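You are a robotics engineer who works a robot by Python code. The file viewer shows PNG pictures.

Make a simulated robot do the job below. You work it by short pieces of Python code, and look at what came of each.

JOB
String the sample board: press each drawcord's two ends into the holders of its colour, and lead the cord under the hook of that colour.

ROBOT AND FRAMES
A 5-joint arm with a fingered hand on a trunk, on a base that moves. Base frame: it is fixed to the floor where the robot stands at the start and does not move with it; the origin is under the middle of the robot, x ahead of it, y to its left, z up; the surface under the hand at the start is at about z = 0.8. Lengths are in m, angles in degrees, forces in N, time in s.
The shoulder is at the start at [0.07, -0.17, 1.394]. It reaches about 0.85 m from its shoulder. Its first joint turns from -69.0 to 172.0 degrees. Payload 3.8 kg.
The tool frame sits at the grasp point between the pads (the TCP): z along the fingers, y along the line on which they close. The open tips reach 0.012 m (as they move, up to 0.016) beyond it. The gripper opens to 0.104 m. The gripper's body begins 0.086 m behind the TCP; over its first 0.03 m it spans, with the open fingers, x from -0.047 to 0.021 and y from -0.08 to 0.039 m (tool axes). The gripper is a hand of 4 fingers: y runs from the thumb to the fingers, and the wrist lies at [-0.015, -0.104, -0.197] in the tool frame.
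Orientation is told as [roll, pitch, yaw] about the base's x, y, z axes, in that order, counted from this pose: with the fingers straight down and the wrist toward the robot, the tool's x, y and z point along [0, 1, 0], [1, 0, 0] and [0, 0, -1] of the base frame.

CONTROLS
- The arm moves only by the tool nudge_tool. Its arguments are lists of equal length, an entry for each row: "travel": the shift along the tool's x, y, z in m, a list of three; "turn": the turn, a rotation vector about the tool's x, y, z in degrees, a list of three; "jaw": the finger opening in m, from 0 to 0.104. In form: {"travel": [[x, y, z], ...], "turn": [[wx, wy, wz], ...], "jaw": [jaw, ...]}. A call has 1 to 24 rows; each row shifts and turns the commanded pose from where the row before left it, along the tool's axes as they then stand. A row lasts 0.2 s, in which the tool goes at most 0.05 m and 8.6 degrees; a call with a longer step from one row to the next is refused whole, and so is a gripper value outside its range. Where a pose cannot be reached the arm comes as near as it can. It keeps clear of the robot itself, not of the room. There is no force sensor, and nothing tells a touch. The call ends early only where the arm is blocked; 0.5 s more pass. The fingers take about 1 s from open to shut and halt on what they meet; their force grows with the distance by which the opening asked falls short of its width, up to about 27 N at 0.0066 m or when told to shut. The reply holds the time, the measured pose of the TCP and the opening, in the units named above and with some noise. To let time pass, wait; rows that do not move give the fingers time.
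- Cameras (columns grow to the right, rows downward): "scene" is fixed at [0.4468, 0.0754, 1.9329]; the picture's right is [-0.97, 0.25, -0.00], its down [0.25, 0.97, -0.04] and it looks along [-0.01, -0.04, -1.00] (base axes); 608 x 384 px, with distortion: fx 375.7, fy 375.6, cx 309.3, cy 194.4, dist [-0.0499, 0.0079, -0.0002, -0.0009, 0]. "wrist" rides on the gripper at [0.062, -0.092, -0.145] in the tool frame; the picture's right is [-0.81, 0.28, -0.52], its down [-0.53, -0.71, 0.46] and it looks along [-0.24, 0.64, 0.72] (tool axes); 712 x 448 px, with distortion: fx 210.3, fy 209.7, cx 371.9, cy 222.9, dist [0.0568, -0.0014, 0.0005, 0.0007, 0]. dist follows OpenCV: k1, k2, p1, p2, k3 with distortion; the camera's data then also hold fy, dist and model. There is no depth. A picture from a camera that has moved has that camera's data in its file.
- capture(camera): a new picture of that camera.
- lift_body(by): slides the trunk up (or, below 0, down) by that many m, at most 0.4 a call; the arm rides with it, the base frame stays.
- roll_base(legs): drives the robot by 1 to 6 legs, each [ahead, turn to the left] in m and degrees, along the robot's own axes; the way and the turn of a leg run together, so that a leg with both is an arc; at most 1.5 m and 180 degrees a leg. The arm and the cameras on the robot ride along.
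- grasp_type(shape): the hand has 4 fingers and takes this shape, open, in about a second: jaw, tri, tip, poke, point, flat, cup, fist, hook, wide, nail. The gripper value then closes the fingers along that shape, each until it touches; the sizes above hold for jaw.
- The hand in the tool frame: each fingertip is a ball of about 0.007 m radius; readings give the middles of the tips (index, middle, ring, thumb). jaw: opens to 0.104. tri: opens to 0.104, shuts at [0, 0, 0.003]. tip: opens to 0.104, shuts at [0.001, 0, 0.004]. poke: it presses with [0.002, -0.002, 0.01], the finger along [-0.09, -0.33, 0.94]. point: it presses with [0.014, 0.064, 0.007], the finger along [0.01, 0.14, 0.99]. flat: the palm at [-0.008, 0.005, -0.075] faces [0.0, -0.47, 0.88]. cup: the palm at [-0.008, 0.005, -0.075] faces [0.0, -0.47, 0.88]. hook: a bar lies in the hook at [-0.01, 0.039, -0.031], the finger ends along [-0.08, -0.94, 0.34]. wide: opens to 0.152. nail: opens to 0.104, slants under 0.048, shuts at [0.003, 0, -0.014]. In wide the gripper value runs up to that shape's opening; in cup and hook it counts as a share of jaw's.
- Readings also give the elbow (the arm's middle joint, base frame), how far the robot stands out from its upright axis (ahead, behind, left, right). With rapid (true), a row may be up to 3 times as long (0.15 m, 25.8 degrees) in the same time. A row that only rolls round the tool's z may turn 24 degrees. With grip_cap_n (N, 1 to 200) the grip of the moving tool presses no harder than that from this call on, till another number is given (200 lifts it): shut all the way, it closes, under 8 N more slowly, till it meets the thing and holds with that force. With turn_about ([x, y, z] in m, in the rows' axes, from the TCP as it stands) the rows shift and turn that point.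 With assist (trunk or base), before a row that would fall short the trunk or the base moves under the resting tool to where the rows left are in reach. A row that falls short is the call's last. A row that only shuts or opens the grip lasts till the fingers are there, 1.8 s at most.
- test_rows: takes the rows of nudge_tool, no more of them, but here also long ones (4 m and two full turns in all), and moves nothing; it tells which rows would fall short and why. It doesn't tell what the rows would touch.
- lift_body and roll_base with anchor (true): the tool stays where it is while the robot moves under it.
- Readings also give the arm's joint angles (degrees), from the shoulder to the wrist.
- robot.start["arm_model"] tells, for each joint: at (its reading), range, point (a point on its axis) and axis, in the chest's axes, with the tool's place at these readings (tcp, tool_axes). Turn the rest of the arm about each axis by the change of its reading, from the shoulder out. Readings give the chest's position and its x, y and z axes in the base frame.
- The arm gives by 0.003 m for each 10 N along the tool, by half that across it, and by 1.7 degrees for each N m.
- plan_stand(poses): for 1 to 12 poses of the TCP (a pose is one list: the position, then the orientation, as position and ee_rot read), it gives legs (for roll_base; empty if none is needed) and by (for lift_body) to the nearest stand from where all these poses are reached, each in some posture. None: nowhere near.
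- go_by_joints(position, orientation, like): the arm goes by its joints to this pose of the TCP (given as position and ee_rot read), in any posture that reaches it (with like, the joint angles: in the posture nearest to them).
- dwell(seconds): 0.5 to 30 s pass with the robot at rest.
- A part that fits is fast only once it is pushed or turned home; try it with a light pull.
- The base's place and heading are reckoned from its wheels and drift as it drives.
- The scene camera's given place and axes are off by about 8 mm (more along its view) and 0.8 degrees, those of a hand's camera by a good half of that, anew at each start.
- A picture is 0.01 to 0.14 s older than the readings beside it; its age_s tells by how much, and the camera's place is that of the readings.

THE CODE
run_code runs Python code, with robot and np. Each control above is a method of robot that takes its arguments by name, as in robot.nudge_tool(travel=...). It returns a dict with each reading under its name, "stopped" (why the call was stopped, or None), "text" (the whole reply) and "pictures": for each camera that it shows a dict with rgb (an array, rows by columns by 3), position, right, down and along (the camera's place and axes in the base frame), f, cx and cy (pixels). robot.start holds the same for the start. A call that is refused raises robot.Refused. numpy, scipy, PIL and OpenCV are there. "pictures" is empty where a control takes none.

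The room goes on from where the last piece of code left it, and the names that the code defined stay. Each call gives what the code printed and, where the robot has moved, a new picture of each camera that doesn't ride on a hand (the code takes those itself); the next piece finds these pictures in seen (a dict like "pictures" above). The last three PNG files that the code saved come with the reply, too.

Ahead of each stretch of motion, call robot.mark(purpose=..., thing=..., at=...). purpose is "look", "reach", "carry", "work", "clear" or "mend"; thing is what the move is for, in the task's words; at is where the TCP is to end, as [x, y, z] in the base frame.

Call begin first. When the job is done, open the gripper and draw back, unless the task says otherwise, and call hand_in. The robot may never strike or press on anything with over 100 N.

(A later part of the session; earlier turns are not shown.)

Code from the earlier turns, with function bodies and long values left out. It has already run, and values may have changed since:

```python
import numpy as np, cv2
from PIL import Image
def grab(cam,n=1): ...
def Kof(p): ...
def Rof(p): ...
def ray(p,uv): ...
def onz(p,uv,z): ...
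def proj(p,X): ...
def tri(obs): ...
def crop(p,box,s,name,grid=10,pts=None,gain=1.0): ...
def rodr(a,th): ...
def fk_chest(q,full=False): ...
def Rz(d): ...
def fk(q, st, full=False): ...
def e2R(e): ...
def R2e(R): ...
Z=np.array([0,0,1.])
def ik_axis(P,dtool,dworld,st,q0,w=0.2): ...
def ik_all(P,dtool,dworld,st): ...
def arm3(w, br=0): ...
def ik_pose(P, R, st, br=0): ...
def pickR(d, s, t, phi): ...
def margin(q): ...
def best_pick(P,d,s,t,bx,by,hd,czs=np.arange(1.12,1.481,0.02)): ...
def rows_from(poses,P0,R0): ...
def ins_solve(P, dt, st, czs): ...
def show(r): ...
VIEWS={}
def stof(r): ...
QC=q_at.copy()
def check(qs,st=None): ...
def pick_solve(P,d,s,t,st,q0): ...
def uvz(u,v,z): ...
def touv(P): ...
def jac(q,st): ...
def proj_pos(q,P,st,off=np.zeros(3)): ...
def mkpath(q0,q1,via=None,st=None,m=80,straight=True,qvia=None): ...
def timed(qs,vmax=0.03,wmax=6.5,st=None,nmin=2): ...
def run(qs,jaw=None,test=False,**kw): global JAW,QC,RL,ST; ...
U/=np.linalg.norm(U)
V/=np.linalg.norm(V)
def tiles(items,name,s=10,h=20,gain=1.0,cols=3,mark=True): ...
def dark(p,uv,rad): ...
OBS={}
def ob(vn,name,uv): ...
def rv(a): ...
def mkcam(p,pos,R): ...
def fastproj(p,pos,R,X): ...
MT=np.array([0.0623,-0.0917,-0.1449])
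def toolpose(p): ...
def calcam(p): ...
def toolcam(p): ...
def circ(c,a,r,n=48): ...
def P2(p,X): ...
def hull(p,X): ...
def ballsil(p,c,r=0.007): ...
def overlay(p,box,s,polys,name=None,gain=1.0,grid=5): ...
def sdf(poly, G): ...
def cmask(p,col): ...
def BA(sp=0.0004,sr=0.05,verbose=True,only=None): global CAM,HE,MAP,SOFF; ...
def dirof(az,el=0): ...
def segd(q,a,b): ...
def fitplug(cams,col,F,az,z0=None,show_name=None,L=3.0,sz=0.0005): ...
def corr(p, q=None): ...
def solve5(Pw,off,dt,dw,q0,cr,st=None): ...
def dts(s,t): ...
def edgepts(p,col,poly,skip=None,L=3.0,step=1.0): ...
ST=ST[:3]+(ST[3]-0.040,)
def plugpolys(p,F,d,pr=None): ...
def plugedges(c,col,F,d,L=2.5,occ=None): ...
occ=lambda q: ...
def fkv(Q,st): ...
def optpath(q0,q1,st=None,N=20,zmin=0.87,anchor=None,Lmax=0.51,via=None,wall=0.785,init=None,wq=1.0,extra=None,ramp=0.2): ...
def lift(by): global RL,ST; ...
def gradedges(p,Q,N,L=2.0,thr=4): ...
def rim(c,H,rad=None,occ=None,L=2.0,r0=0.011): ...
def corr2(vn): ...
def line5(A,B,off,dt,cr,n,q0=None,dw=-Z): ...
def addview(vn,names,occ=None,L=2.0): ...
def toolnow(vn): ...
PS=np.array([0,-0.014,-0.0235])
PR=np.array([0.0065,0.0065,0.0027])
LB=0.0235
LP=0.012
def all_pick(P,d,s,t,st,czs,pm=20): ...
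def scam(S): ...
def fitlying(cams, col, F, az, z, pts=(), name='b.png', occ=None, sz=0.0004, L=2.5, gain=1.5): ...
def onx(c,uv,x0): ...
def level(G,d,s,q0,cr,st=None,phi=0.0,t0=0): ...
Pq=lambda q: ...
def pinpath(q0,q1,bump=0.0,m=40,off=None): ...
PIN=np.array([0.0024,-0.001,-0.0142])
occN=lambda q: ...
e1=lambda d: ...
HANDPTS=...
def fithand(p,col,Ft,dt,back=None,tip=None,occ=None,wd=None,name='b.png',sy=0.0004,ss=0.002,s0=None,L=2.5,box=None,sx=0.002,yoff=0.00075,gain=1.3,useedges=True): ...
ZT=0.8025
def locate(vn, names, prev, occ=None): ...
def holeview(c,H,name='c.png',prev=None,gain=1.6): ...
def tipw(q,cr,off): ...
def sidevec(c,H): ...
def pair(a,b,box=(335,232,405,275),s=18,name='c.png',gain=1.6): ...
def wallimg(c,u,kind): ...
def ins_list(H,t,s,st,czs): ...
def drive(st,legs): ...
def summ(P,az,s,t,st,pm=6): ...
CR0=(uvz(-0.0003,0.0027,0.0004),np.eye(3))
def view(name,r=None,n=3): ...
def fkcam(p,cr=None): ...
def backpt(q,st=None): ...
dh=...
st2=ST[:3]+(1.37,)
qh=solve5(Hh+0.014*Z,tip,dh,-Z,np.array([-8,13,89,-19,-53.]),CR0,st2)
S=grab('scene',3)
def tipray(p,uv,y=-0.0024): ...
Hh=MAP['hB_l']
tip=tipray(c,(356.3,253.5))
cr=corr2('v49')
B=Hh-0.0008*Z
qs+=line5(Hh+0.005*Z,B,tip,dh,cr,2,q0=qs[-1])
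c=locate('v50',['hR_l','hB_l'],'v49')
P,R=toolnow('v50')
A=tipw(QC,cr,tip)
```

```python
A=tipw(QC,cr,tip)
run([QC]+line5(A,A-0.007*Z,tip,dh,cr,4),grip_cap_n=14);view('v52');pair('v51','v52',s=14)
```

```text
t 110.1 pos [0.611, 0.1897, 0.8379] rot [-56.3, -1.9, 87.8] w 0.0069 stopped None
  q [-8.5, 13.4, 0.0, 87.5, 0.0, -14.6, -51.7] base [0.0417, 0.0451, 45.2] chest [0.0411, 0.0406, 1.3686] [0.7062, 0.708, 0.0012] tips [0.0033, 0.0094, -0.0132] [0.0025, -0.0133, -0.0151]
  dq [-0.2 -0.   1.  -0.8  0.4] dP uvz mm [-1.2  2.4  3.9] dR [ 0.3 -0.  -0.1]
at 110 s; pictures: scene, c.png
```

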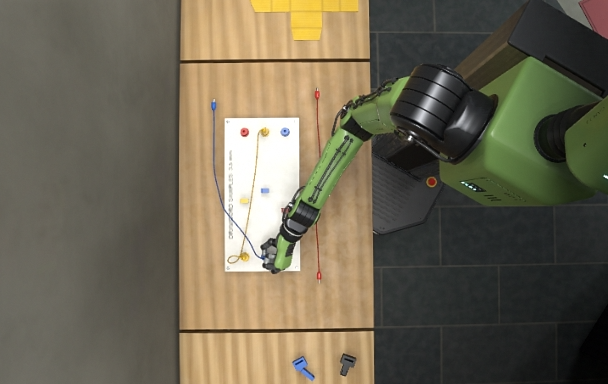

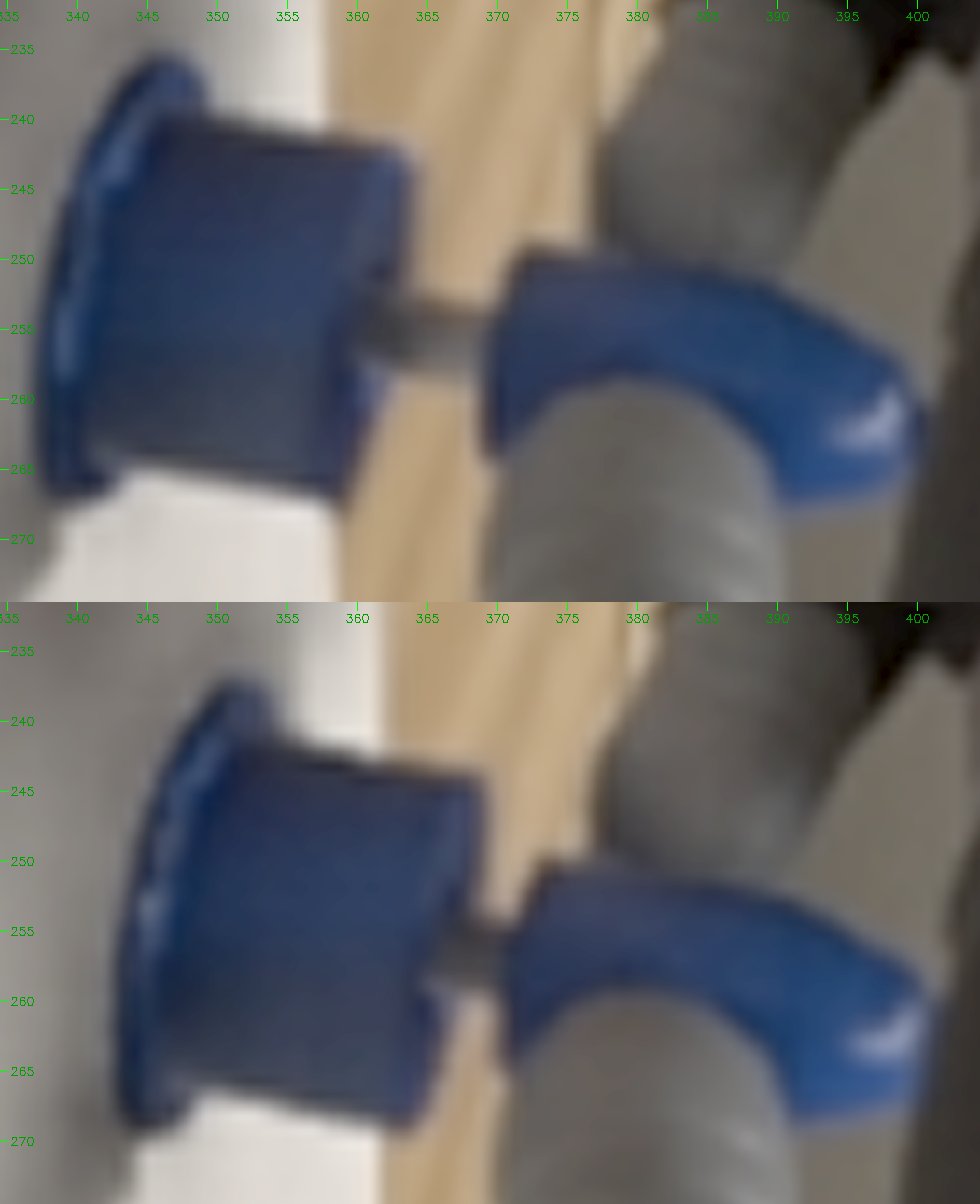

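```python
A=tipw(QC,cr,tip)
run(line5(A,A-0.008*Z+0.0008*U,tip,dh,cr,5));view('v53');pair('v52','v53',s=14)
```

```text
t 111.2 pos [0.6115, 0.1895, 0.8336] rot [-56.4, -1.9, 87.9] w 0.0069 stopped None
  q [-8.2, 13.3, 0.0, 86.0, 0.0, -13.2, -52.1] base [0.0417, 0.0451, 45.2] chest [0.0386, 0.0412, 1.3693] [0.7061, 0.7081, 0.0015] tips [0.0033, 0.0094, -0.0132] [0.0025, -0.0133, -0.0151]
  dq [-0.4  0.2  1.7 -1.   0.3] dP uvz mm [-1.5  2.3  7.6] dR [ 0.2 -0.1  0. ]
at 111 s; pictures: scene, c.png
```

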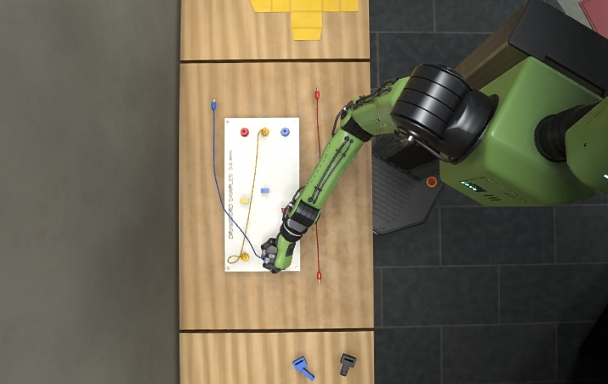

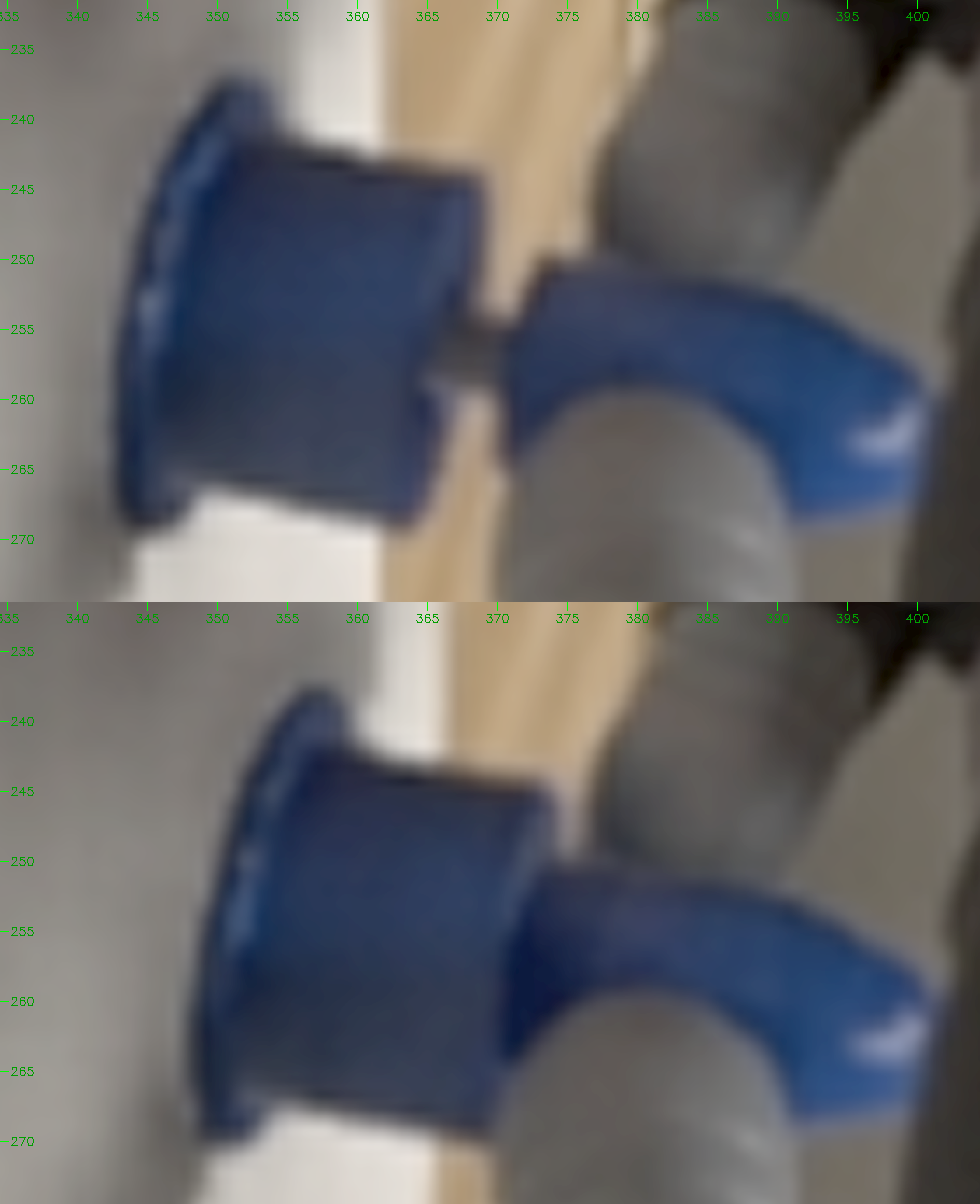

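```python
A=tipw(QC,cr,tip)
robot.mark(purpose='work',thing='light pull on blue left end',at=(fk(QC,ST)[0]+0.0095*Z).tolist())
run(line5(A,A+0.0098*Z-0.0008*U,tip,dh,cr,3));view('v54');pair('v53','v54',s=14)
```

```text
t 112.3 pos [0.6102, 0.1905, 0.835] rot [-55.9, -1.7, 87.7] w 0.0056 stopped None
  q [-8.6, 13.5, 0.0, 87.3, 0.0, -14.6, -51.7] base [0.0417, 0.0451, 45.2] chest [0.0411, 0.0423, 1.3682] [0.7059, 0.7083, 0.0002] tips [0.0033, 0.0094, -0.0132] [0.0024, -0.0145, -0.014]
  dq [-0.2  0.   0.4 -0.4  0.3] dP uvz mm [-2.2  2.9 -0.8] dR [ 0.1  0.4 -0.2]
at 112 s; pictures: scene, c.png
```

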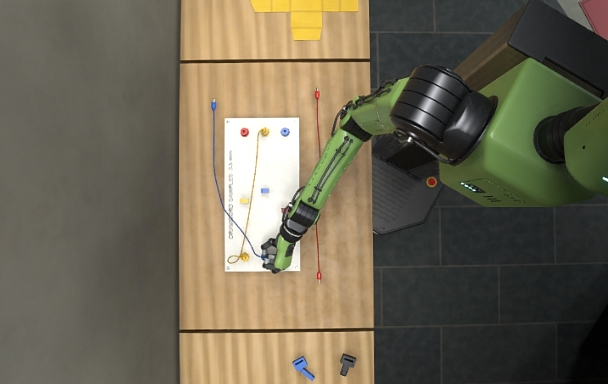

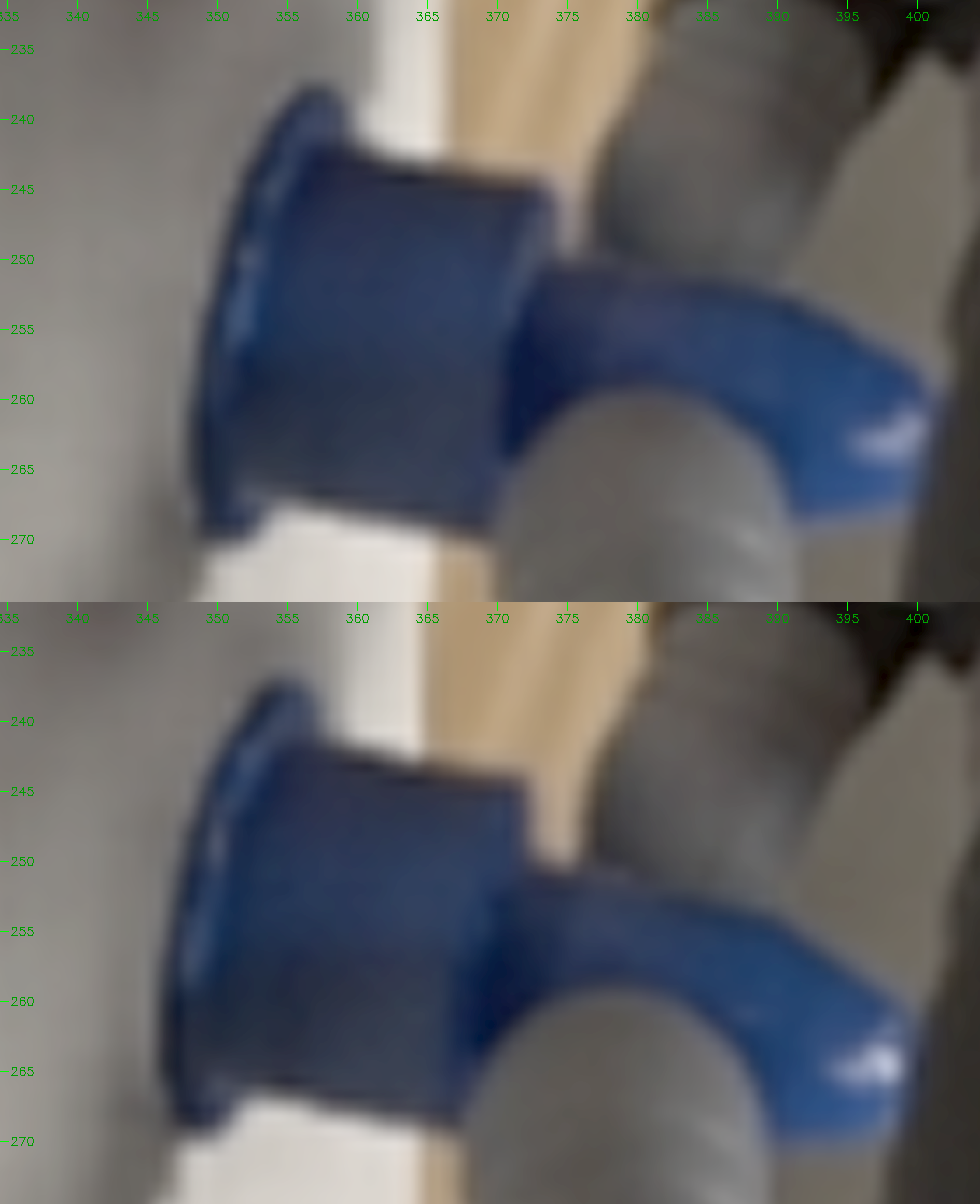

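```python
dB=MAP['Br_tip']-MAP['Br_back'];dB[2]=0;dB/=np.linalg.norm(dB);azb=np.arctan2(dB@V,dB@U);Fb=MAP['Br_back']+LB*dB;Fb[2]=ZT+0.0065;print(np.degrees(azb),touv(Fb))
G=Fb-0.0095*dB;G[2]=ZT+0.008
for cz in (1.26,1.30,1.34,1.36,1.37,1.38,1.40,1.42,1.44):
    st=ST[:3]+(cz,);q,t=level(G,dB,-1,np.array([-19,49,64,-58,59.]),CR0,st,t0=30);p_,R_=fk(q,st);print(cz,q.round(1),round(t,1),check([q],st).round(3),'cam',touv(p_+R_@MT).round(3))
for t in (35,40,45):
    print(t)
    for x in ins_list(MAP['hB_r'],t,-1,ST,np.arange(1.30,1.481,0.04)):print('  ',x)
tc=toolcam(VIEWS['v48']);polys=[]
for t in (30,40,50):
    d=dts(-1,t);F=np.array([0.0026,-0.0017,-0.0134])+0.0015*np.array([np.sin(np.radians(t)),0,np.cos(np.radians(t))])+0.0095*d
    polys.append(overlay(VIEWS['v48'],(350,225,430,305),7,plugpolys(tc,F,d)+[P2(tc,circ(F+LP*d,d,0.011)),P2(tc,circ(F+(LP+0.015)*d,d,0.011))],gain=1.6))
Image.fromarray(np.hstack(polys)).save('c.png')
```

```text
-89.54978918857859 [ 0.6922 -0.1435  0.809 ]
1.26 [-28.6  58.3  84.8 -84.8  55.7] 54.7 [[ 0.693 -0.15   0.804  0.748  0.789  0.43   1.089  0.588  0.93 ]] cam [0.601 0.004 0.837]
1.3 [-27.4  55.1  79.5 -75.2  59.1] 47.3 [[ 0.693 -0.149  0.802  0.748  0.789  0.419  1.114  0.588  0.947]] cam [ 0.601 -0.001  0.855]
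1.34 [-25.9  51.9  73.  -64.2  62.2] 39.6 [[ 0.693 -0.148  0.801  0.748  0.789  0.409  1.139  0.588  0.962]] cam [ 0.601 -0.008  0.873]
1.36 [-24.8  50.2  69.1 -58.1  63.5] 35.6 [[ 0.693 -0.147  0.8    0.748  0.79   0.404  1.151  0.588  0.969]] cam [ 0.601 -0.013  0.882]
1.37 [-24.2  49.4  66.9 -54.9  64. ] 33.5 [[ 0.693 -0.146  0.8    0.748  0.79   0.401  1.156  0.588  0.972]] cam [ 0.601 -0.015  0.886]
1.38 [-23.4  48.6  64.6 -51.6  64.5] 31.5 [[ 0.693 -0.146  0.799  0.748  0.791  0.399  1.162  0.588  0.975]] cam [ 0.601 -0.018  0.89 ]
1.4 [-21.5  46.8  59.2 -44.5  65.2] 27.4 [[ 0.693 -0.145  0.799  0.748  0.791  0.395  1.173  0.588  0.981]] cam [ 0.601 -0.024  0.898]
1.42 [-18.8  44.9  52.6 -37.   65.2] 23.5 [[ 0.693 -0.145  0.798  0.748  0.792  0.393  1.183  0.589  0.985]] cam [ 0.601 -0.03   0.906]
1.44 [-15.   42.9  44.1 -28.7  64.2] 19.9 [[ 0.693 -0.144  0.798  0.748  0.793  0.392  1.192  0.589  0.988]] cam [ 0.601 -0.037  0.913]
35
   (1.3, 51, [-58.0, 59.0, 69.0, 62.0, 98.0], [0.47, -0.164, 0.963])
   (1.34, 39, [-52.0, 50.0, 64.0, 57.0, 99.0], [0.445, -0.161, 0.963])
   (1.38, 29, [-46.0, 42.0, 58.0, 55.0, 99.0], [0.426, -0.155, 0.963])
   (1.42, 21, [-38.0, 35.0, 47.0, 56.0, 98.0], [0.412, -0.147, 0.963])
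   (1.46, 13, [-28.0, 29.0, 31.0, 60.0, 96.0], [0.398, -0.138, 0.963])
40
   (1.3, 55, [-61.0, 62.0, 72.0, 58.0, 94.0], [0.469, -0.157, 0.969])
   (1.34, 43, [-55.0, 52.0, 68.0, 53.0, 96.0], [0.446, -0.154, 0.969])
   (1.38, 31, [-49.0, 44.0, 63.0, 49.0, 96.0], [0.424, -0.147, 0.969])
   (1.42, 23, [-42.0, 37.0, 54.0, 49.0, 95.0], [0.411, -0.139, 0.969])
   (1.46, -155, [5.0, 20.0, 42.0, -104.0, -140.0], [0.528, 0.046, 0.969])
   (1.46, 15, [-34.0, 31.0, 41.0, 51.0, 94.0], [0.399, -0.13, 0.969])
45
   (1.34, 47, [-58.0, 55.0, 72.0, 49.0, 92.0], [0.445, -0.148, 0.974])
   (1.38, 35, [-52.0, 46.0, 67.0, 44.0, 93.0], [0.425, -0.14, 0.974])
   (1.42, 25, [-45.0, 39.0, 60.0, 42.0, 92.0], [0.409, -0.131, 0.974])
   (1.46, -149, [-1.0, 20.0, 53.0, -105.0, -145.0], [0.524, 0.042, 0.974])
   (1.46, 17, [-37.0, 32.0, 49.0, 43.0, 91.0], [0.398, -0.121, 0.974])
at 112 s; pictures: c.png
```

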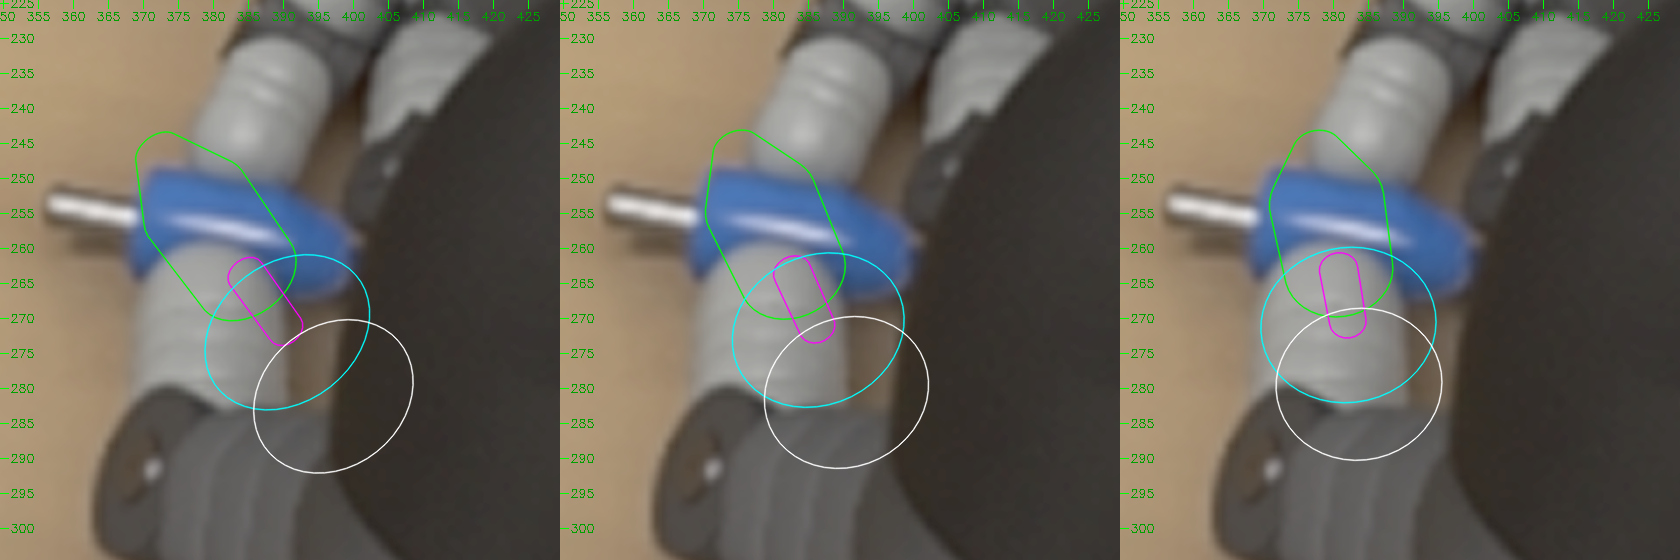

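```python
HP0=HANDPTS[:-1].copy();HANDPTS=HP0
stp=ST[:3]+(1.327,)
qg,t=level(G,dB,-1,np.array([-26,53,75,-68,61.]),CR0,stp,t0=42);print(qg,t)
p0,R0_=fk(QC,ST);zh=R0_[:,2].copy();zh[2]=0;zh/=np.linalg.norm(zh)
A=tipw(QC,cr,tip);B=A-0.028*zh+0.018*Z
qs0=line5(A,B,tip,dh,cr,3)
PATH=optpath(qs0[-1],qg,zmin=0.905,ramp=0.15,via=[(0.15,(0.50,0.31,0.915),[150,100,100]),(0.85,(0.68,-0.14,0.905),[100,150,100])])
qs=timed(PATH,vmax=0.042,wmax=8)
print(np.c_[qs.round(0),check(qs).round(3)])
print(run([QC]+qs0+list(qs),jaw=0.025,test=True))
```

```text
[-26.4708  52.9098  75.3257 -67.9702  61.213 ] 42.1280410023022
[[-14.     13.     99.    -21.    -50.      0.514   0.323   0.865   0.508   0.864   0.252   1.042   0.391   0.987]
 [-16.     16.    106.    -28.    -43.      0.509   0.311   0.886   0.505   0.886   0.258   1.048   0.389   1.016]
 [-18.     20.    114.    -37.    -34.      0.508   0.289   0.907   0.509   0.908   0.273   1.058   0.391   1.048]
 [-21.     26.    119.    -46.    -25.      0.517   0.256   0.919   0.523   0.922   0.299   1.074   0.4     1.074]
 [-23.     33.    121.    -54.    -18.      0.532   0.219   0.925   0.54    0.926   0.327   1.095   0.41    1.091]
 [-24.     39.    123.    -60.    -11.      0.547   0.181   0.928   0.559   0.926   0.352   1.116   0.421   1.102]
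 [-26.     44.    123.    -66.     -4.      0.563   0.144   0.929   0.578   0.925   0.372   1.137   0.432   1.108]
 [-28.     48.    122.    -71.      2.      0.579   0.108   0.93    0.598   0.924   0.389   1.155   0.444   1.109]
 [-29.     52.    120.    -76.      8.      0.595   0.072   0.931   0.616   0.923   0.401   1.171   0.457   1.106]
 [-31.     54.    117.    -79.     14.      0.609   0.038   0.931   0.634   0.923   0.411   1.185   0.471   1.101]
 [-32.     57.    114.    -82.     19.      0.623   0.004   0.932   0.652   0.922   0.418   1.195   0.486   1.093]
 [-33.     58.    110.    -84.     25.      0.636  -0.029   0.931   0.67    0.921   0.424   1.203   0.501   1.084]
 [-33.     59.    105.    -85.     31.      0.649  -0.06    0.929   0.687   0.919   0.427   1.208   0.518   1.074]
 [-33.     60.    100.    -85.     37.      0.661  -0.089   0.925   0.702   0.918   0.428   1.21    0.535   1.063]
 [-33.     59.     95.    -83.     43.      0.672  -0.115   0.916   0.714   0.912   0.428   1.209   0.552   1.051]
 [-32.     58.     89.    -80.     49.      0.681  -0.134   0.901   0.729   0.899   0.424   1.202   0.567   1.037]
 [-30.     56.     83.    -75.     55.      0.687  -0.143   0.878   0.739   0.878   0.419   1.19    0.578   1.022]
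 [-28.     54.     78.    -71.     59.      0.692  -0.147   0.856   0.745   0.858   0.414   1.179   0.585   1.008]
 [-26.     53.     75.    -68.     61.      0.693  -0.148   0.844   0.748   0.847   0.412   1.174   0.588   1.001]]
every row is in reach
at 112 s; pictures: scene
```

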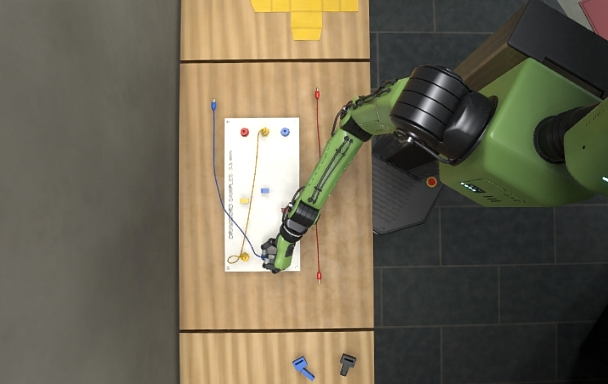

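```python
robot.mark(purpose='clear',thing='blue drawcord, left end',at=fk(qs[1],ST)[0].tolist())
run([QC]+qs0+list(qs[:2]),jaw=[0.026]*6,grip_cap_n=8);view('v55')
robot.mark(purpose='reach',thing='blue drawcord, right end',at=fk(qg,stp)[0].tolist())
run(qs[2:],jaw=0.025)
view('v56');c=fkcam(VIEWS['v56'])
Image.fromarray(np.vstack([cv2.resize(VIEWS[k]['rgb'],None,fx=1.7,fy=1.7,interpolation=cv2.INTER_CUBIC) for k in ('v55','v56')])).save('a.png')
X,Y=P2(c,Fb).round().astype(int);overlay(c,(X-35,Y-35,X+35,Y+35),12,plugpolys(c,Fb,dB),name='b.png',gain=1.4)
S=grab('scene',3);crop(S,(190,80,340,310),5,'c.png');
```

```text
t 114.9 pos [0.5715, 0.1757, 0.8863] rot [-49.7, -4.6, 85.0] w 0.0262 stopped None
  q [-16.2, 15.5, 0.0, 106.4, 0.0, -28.5, -42.4] base [0.0417, 0.0451, 45.2] chest [0.0414, 0.0428, 1.3698] [0.7061, 0.7081, -0.0003] tips [0.0014, 0.0206, -0.0137] [0.002, -0.0204, -0.0153]
  dq [-0.  -0.1  0.2 -0.2  0.1] dP uvz mm [-0.  3.  0.] dR [ 0.1  0.1 -0. ]
t 118.9 pos [0.6343, -0.3158, 0.8429] rot [-42.2, 0.0, -14.2] w 0.0249 stopped None
  q [-26.6, 53.0, 0.0, 75.6, 0.0, -68.3, 61.3] base [0.0417, 0.0451, 45.2] chest [0.0413, 0.0424, 1.3698] [0.7061, 0.7081, 0.0] tips [0.0019, 0.0197, -0.0149] [0.0018, -0.0195, -0.0151]
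  dq [-0.1  0.1  0.3 -0.3  0.1] dP uvz mm [-0.1  1.9 -1.3] dR [-0.1  0.  -0.1]
at 119 s; pictures: scene, a.png, b.png, c.png
```

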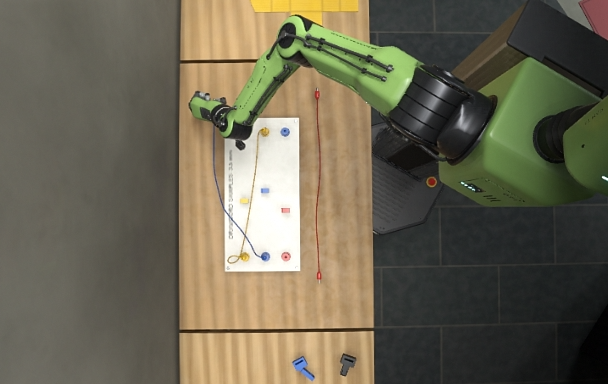

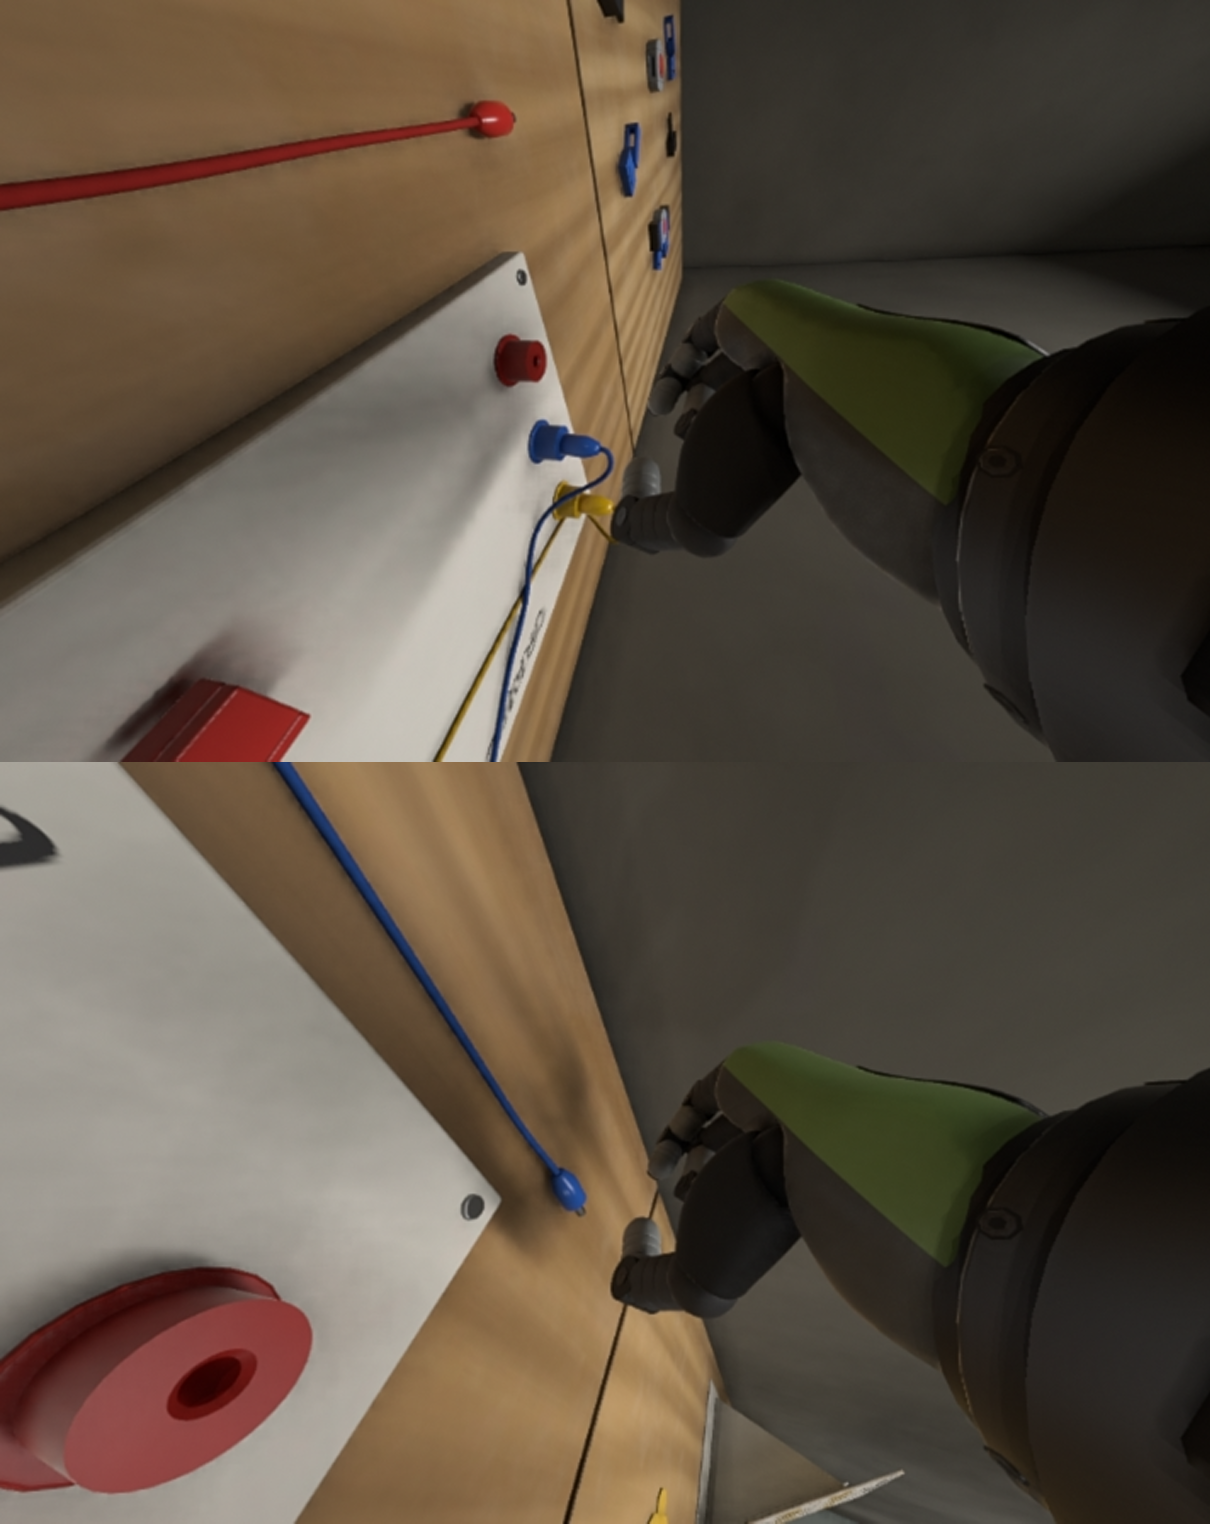

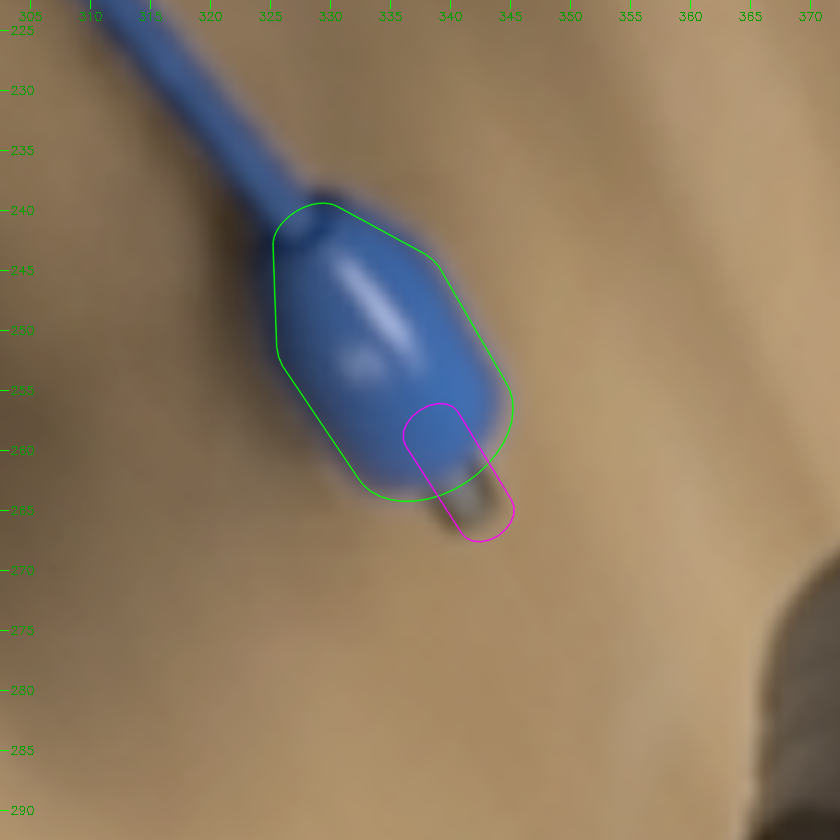

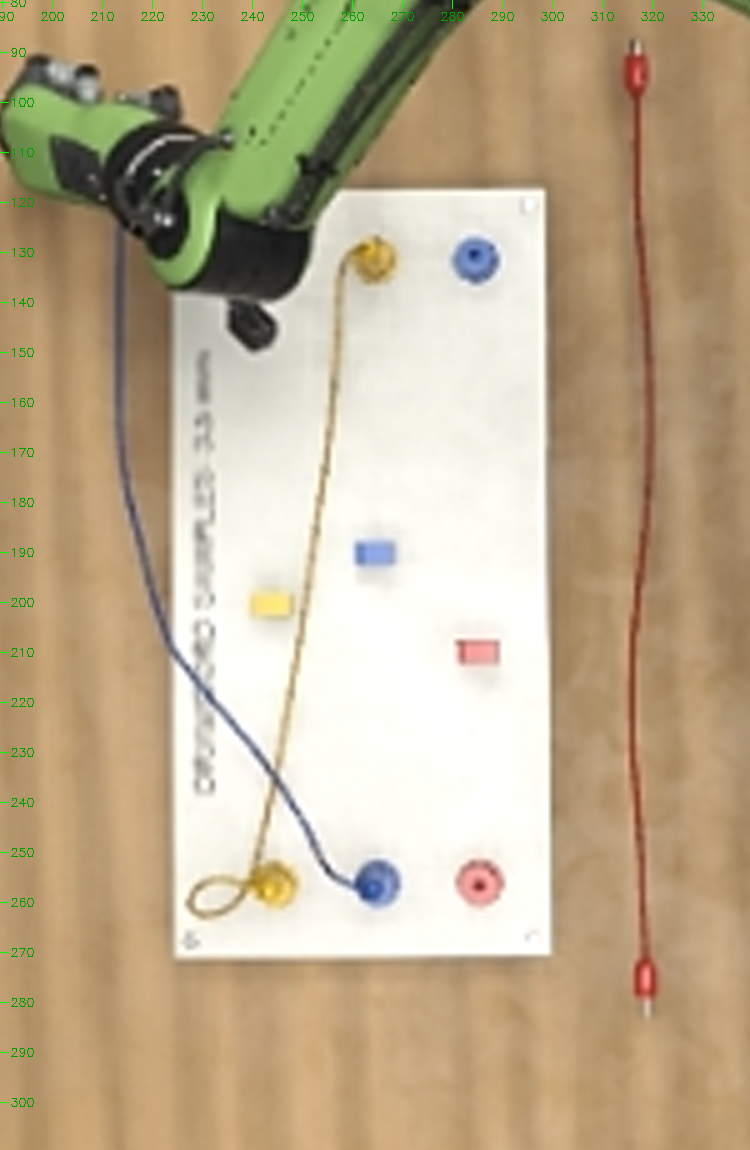

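```python
addview('v56',['hR_r'],L=3.0)
c=fkcam(VIEWS['v56']);c2=calcam(VIEWS['v56'])
print('fk-cal',touv(c['position']-c2['position'])*1000, 'hole via fkcam',touv(onz(c,OBS['v56','hR_r'],0.8305)),touv(MAP['hR_r']))
F1,az1=fitlying([c],'B',Fb,azb,ZT+0.0065,pts=[(c,'tip',np.array([341.2,263.5]))])
F2,az2=fitlying([c2],'B',Fb,azb,ZT+0.0065,pts=[(c2,'tip',np.array([341.2,263.5]))])
print(PS,PR)
```

```text
v56 hR_r [126.3 364.7] [-4.56  7.43] 0.5 72
fk-cal [ 0.3655 -0.2545  0.357 ] hole via fkcam [ 0.5941 -0.0478  0.8305] [ 0.5952 -0.0471  0.8304]
plug F [ 0.6929 -0.143   0.8081] az -90.4 rms 0.31 [51]
plug F [ 0.6925 -0.1428  0.808 ] az -90.3 rms 0.32 [51]
[ 0.     -0.014  -0.0235] [0.0065 0.0065 0.0027]
at 119 s; pictures: b.png
```

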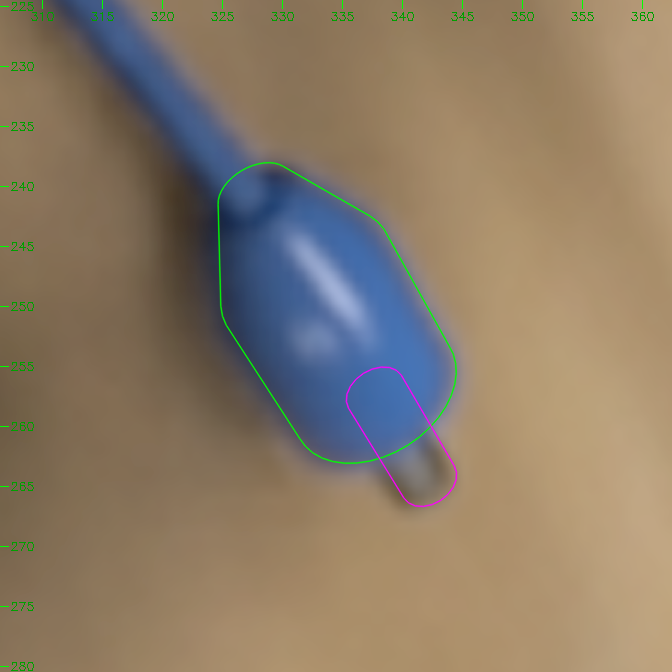

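```python
BA(sp=0.0007,sr=0.08,verbose=False);c=CAM['v56'];print('cr',corr2('v56')[0])
F3,az3=fitlying([c],'B',Fb,azb,ZT+0.0065,pts=[(c,'tip',np.array([341.2,263.5]))])
P,R=toolnow('v56');print('pinch',touv(P+R@PIN),'want',touv(F3-0.0095*dirof(az3)))
lift(-0.042);view('v57')
c=calcam(VIEWS['v57']);P,R=toolpose(VIEWS['v57']);print('pinch',touv(P+R@PIN))
overlay(c,(350,225,420,295),14,plugpolys(c,F2,dirof(az2)),name='c.png',gain=1.6);
```

```text
cr [0.0012 0.0029 0.0001]
plug F [ 0.6936 -0.1424  0.8079] az -90.3 rms 0.34 [51]
pinch [ 0.6928 -0.1335  0.8532] want [ 0.6936 -0.1329  0.8079]
t 120.0 pos [0.6358, -0.3159, 0.8025] rot [-42.1, 0.3, -14.1] w 0.0249 stopped None
  q [-26.1, 52.6, 0.0, 74.6, 0.0, -67.5, 60.7] base [0.0417, 0.0451, 45.2] chest [0.0415, 0.0418, 1.3302] [0.7061, 0.7081, 0.0001] tips [0.0019, 0.0197, -0.0149] [0.0018, -0.0195, -0.0151]
pinch [ 0.6935 -0.1347  0.8116]
at 120 s; pictures: scene, b.png, c.png
```

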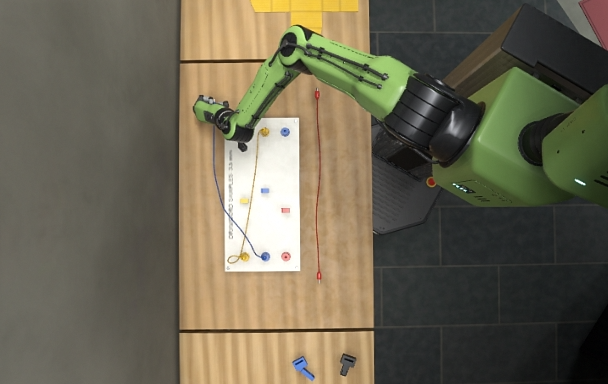

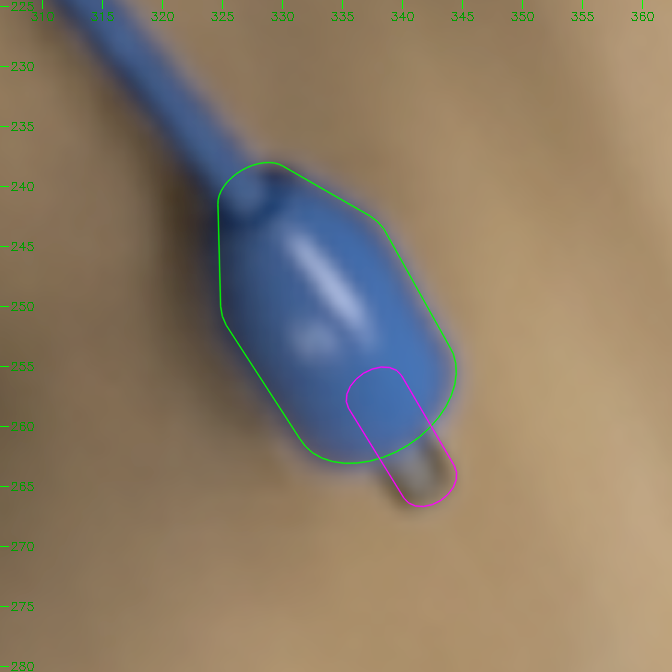

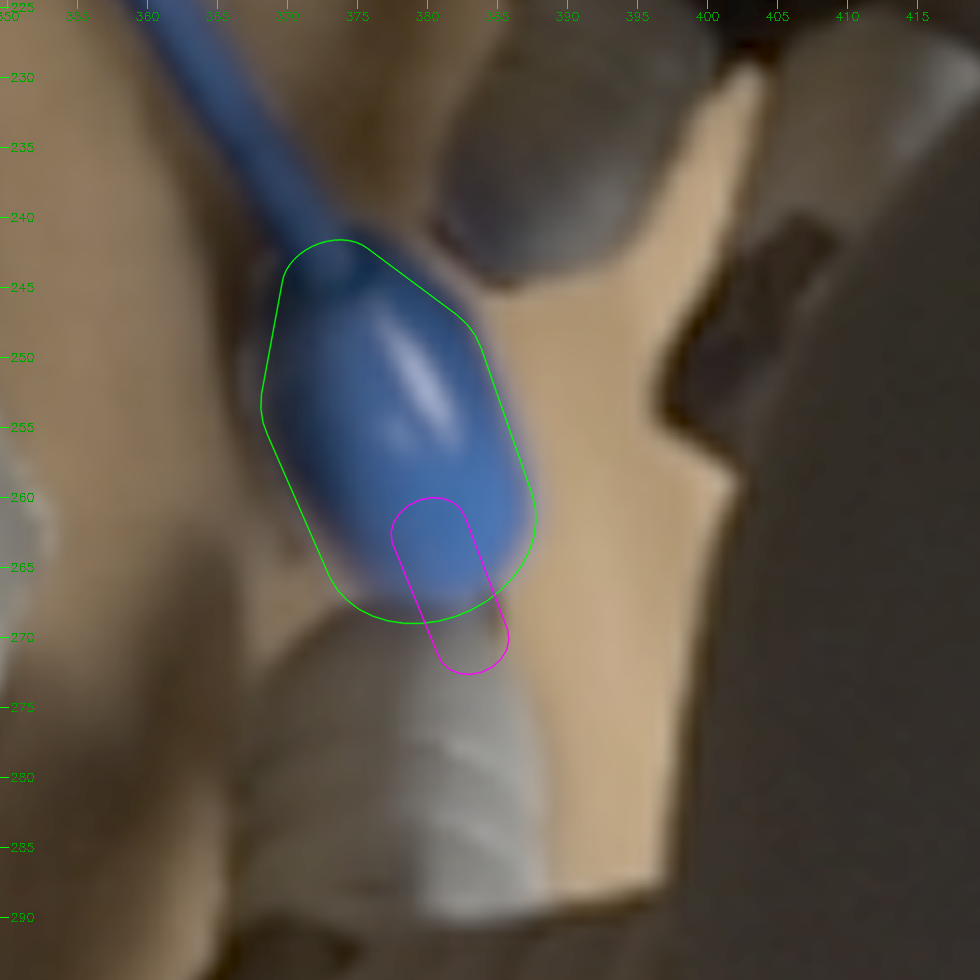

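```python
c=calcam(VIEWS['v57']);c56=calcam(VIEWS['v56'])
occT=lambda q:(q[1]>265.5 and 368<q[0]<388)
F4,az4=fitlying([c,c56],'B',F2,az2,ZT+0.006,pts=[(c56,'tip',np.array([341.2,263.5]))],occ=occT,sz=0.001)
P,R=toolpose(VIEWS['v57']);print('pinch-F',1000*touv(P+R@PIN-F4))
for k in ('v47','v34'):
    p=VIEWS[k];P_,R_=toolpose(p);print(k,touv(P_+R_@PIN),touv(p['P']+p['R']@PIN))
p=VIEWS['v57'];print(touv(p['P']+p['R']@PIN))
```

```text
plug F [ 0.6924 -0.1421  0.8084] az -90.1 rms 0.51 [46, 49]
pinch-F [1.1335 7.4275 3.2234]
v47 [0.6994 0.4253 0.8098] [0.6982 0.4249 0.8102]
v34 [0.7533 0.4088 0.8107] [0.753  0.4089 0.8098]
[ 0.6938 -0.1345  0.8114]
at 120 s; pictures: b.png
```

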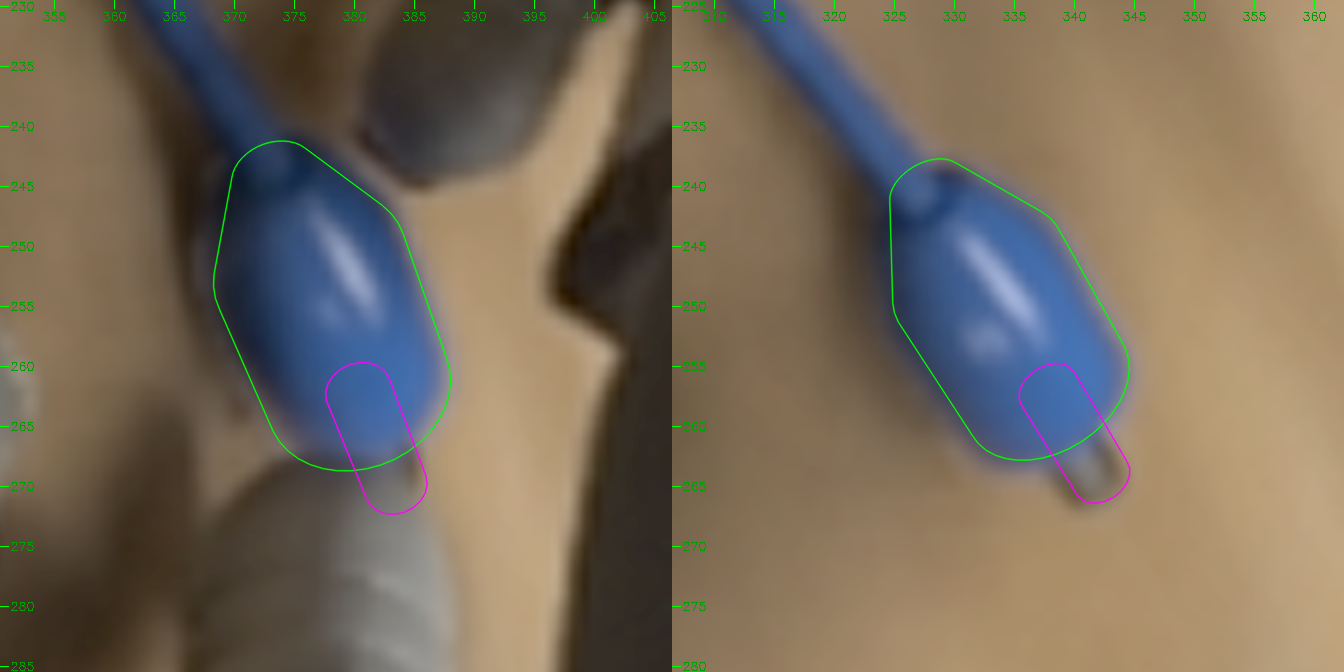

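```python
G0=tipw(QC,CR0,PIN);dB=dirof(az4)
qg,t=level(G0+0.0024*V-0.0014*Z-0.0005*U,dB,-1,QC,CR0,t0=42);print(qg,t)
run([qg]);view('v58')
run([QC],jaw=0.0,grip_cap_n=8);view('v59',n=5)
Image.fromarray(np.hstack([crop(VIEWS[k],(355,228,410,290),14,None,grid=5,gain=1.7) for k in ('v58','v59')])).save('c.png')
```

```text
[-25.7681  52.5103  75.05   -68.3448  61.1307] 41.844958277362835
t 120.4 pos [0.6352, -0.3135, 0.8026] rot [-41.8, 0.1, -14.6] w 0.0249 stopped None
  q [-25.5, 52.3, 0.0, 74.6, 0.0, -68.0, 60.8] base [0.0417, 0.0451, 45.2] chest [0.0418, 0.0417, 1.3302] [0.7061, 0.7081, 0.0] tips [0.0019, 0.0197, -0.0149] [0.0018, -0.0195, -0.0151]
  dq [ 0.3 -0.2 -0.4  0.3 -0.3] dP uvz mm [0.8 1.9 1.9] dR [0.1 0.1 0.1]
t 121.9 pos [0.635, -0.3135, 0.8025] rot [-41.8, 0.2, -14.6] w 0.0085 stopped None
  q [-25.5, 52.3, 0.0, 74.6, 0.0, -68.0, 60.8] base [0.0417, 0.0451, 45.2] chest [0.0418, 0.0417, 1.3302] [0.7061, 0.7081, 0.0] tips [0.0038, 0.0099, -0.0133] [0.0029, -0.0135, -0.0154]
  dq [ 0.3 -0.2 -0.4  0.3 -0.3] dP uvz mm [0.6 1.9 1.8] dR [0.1 0.2 0.1]
at 122 s; pictures: scene, c.png
```

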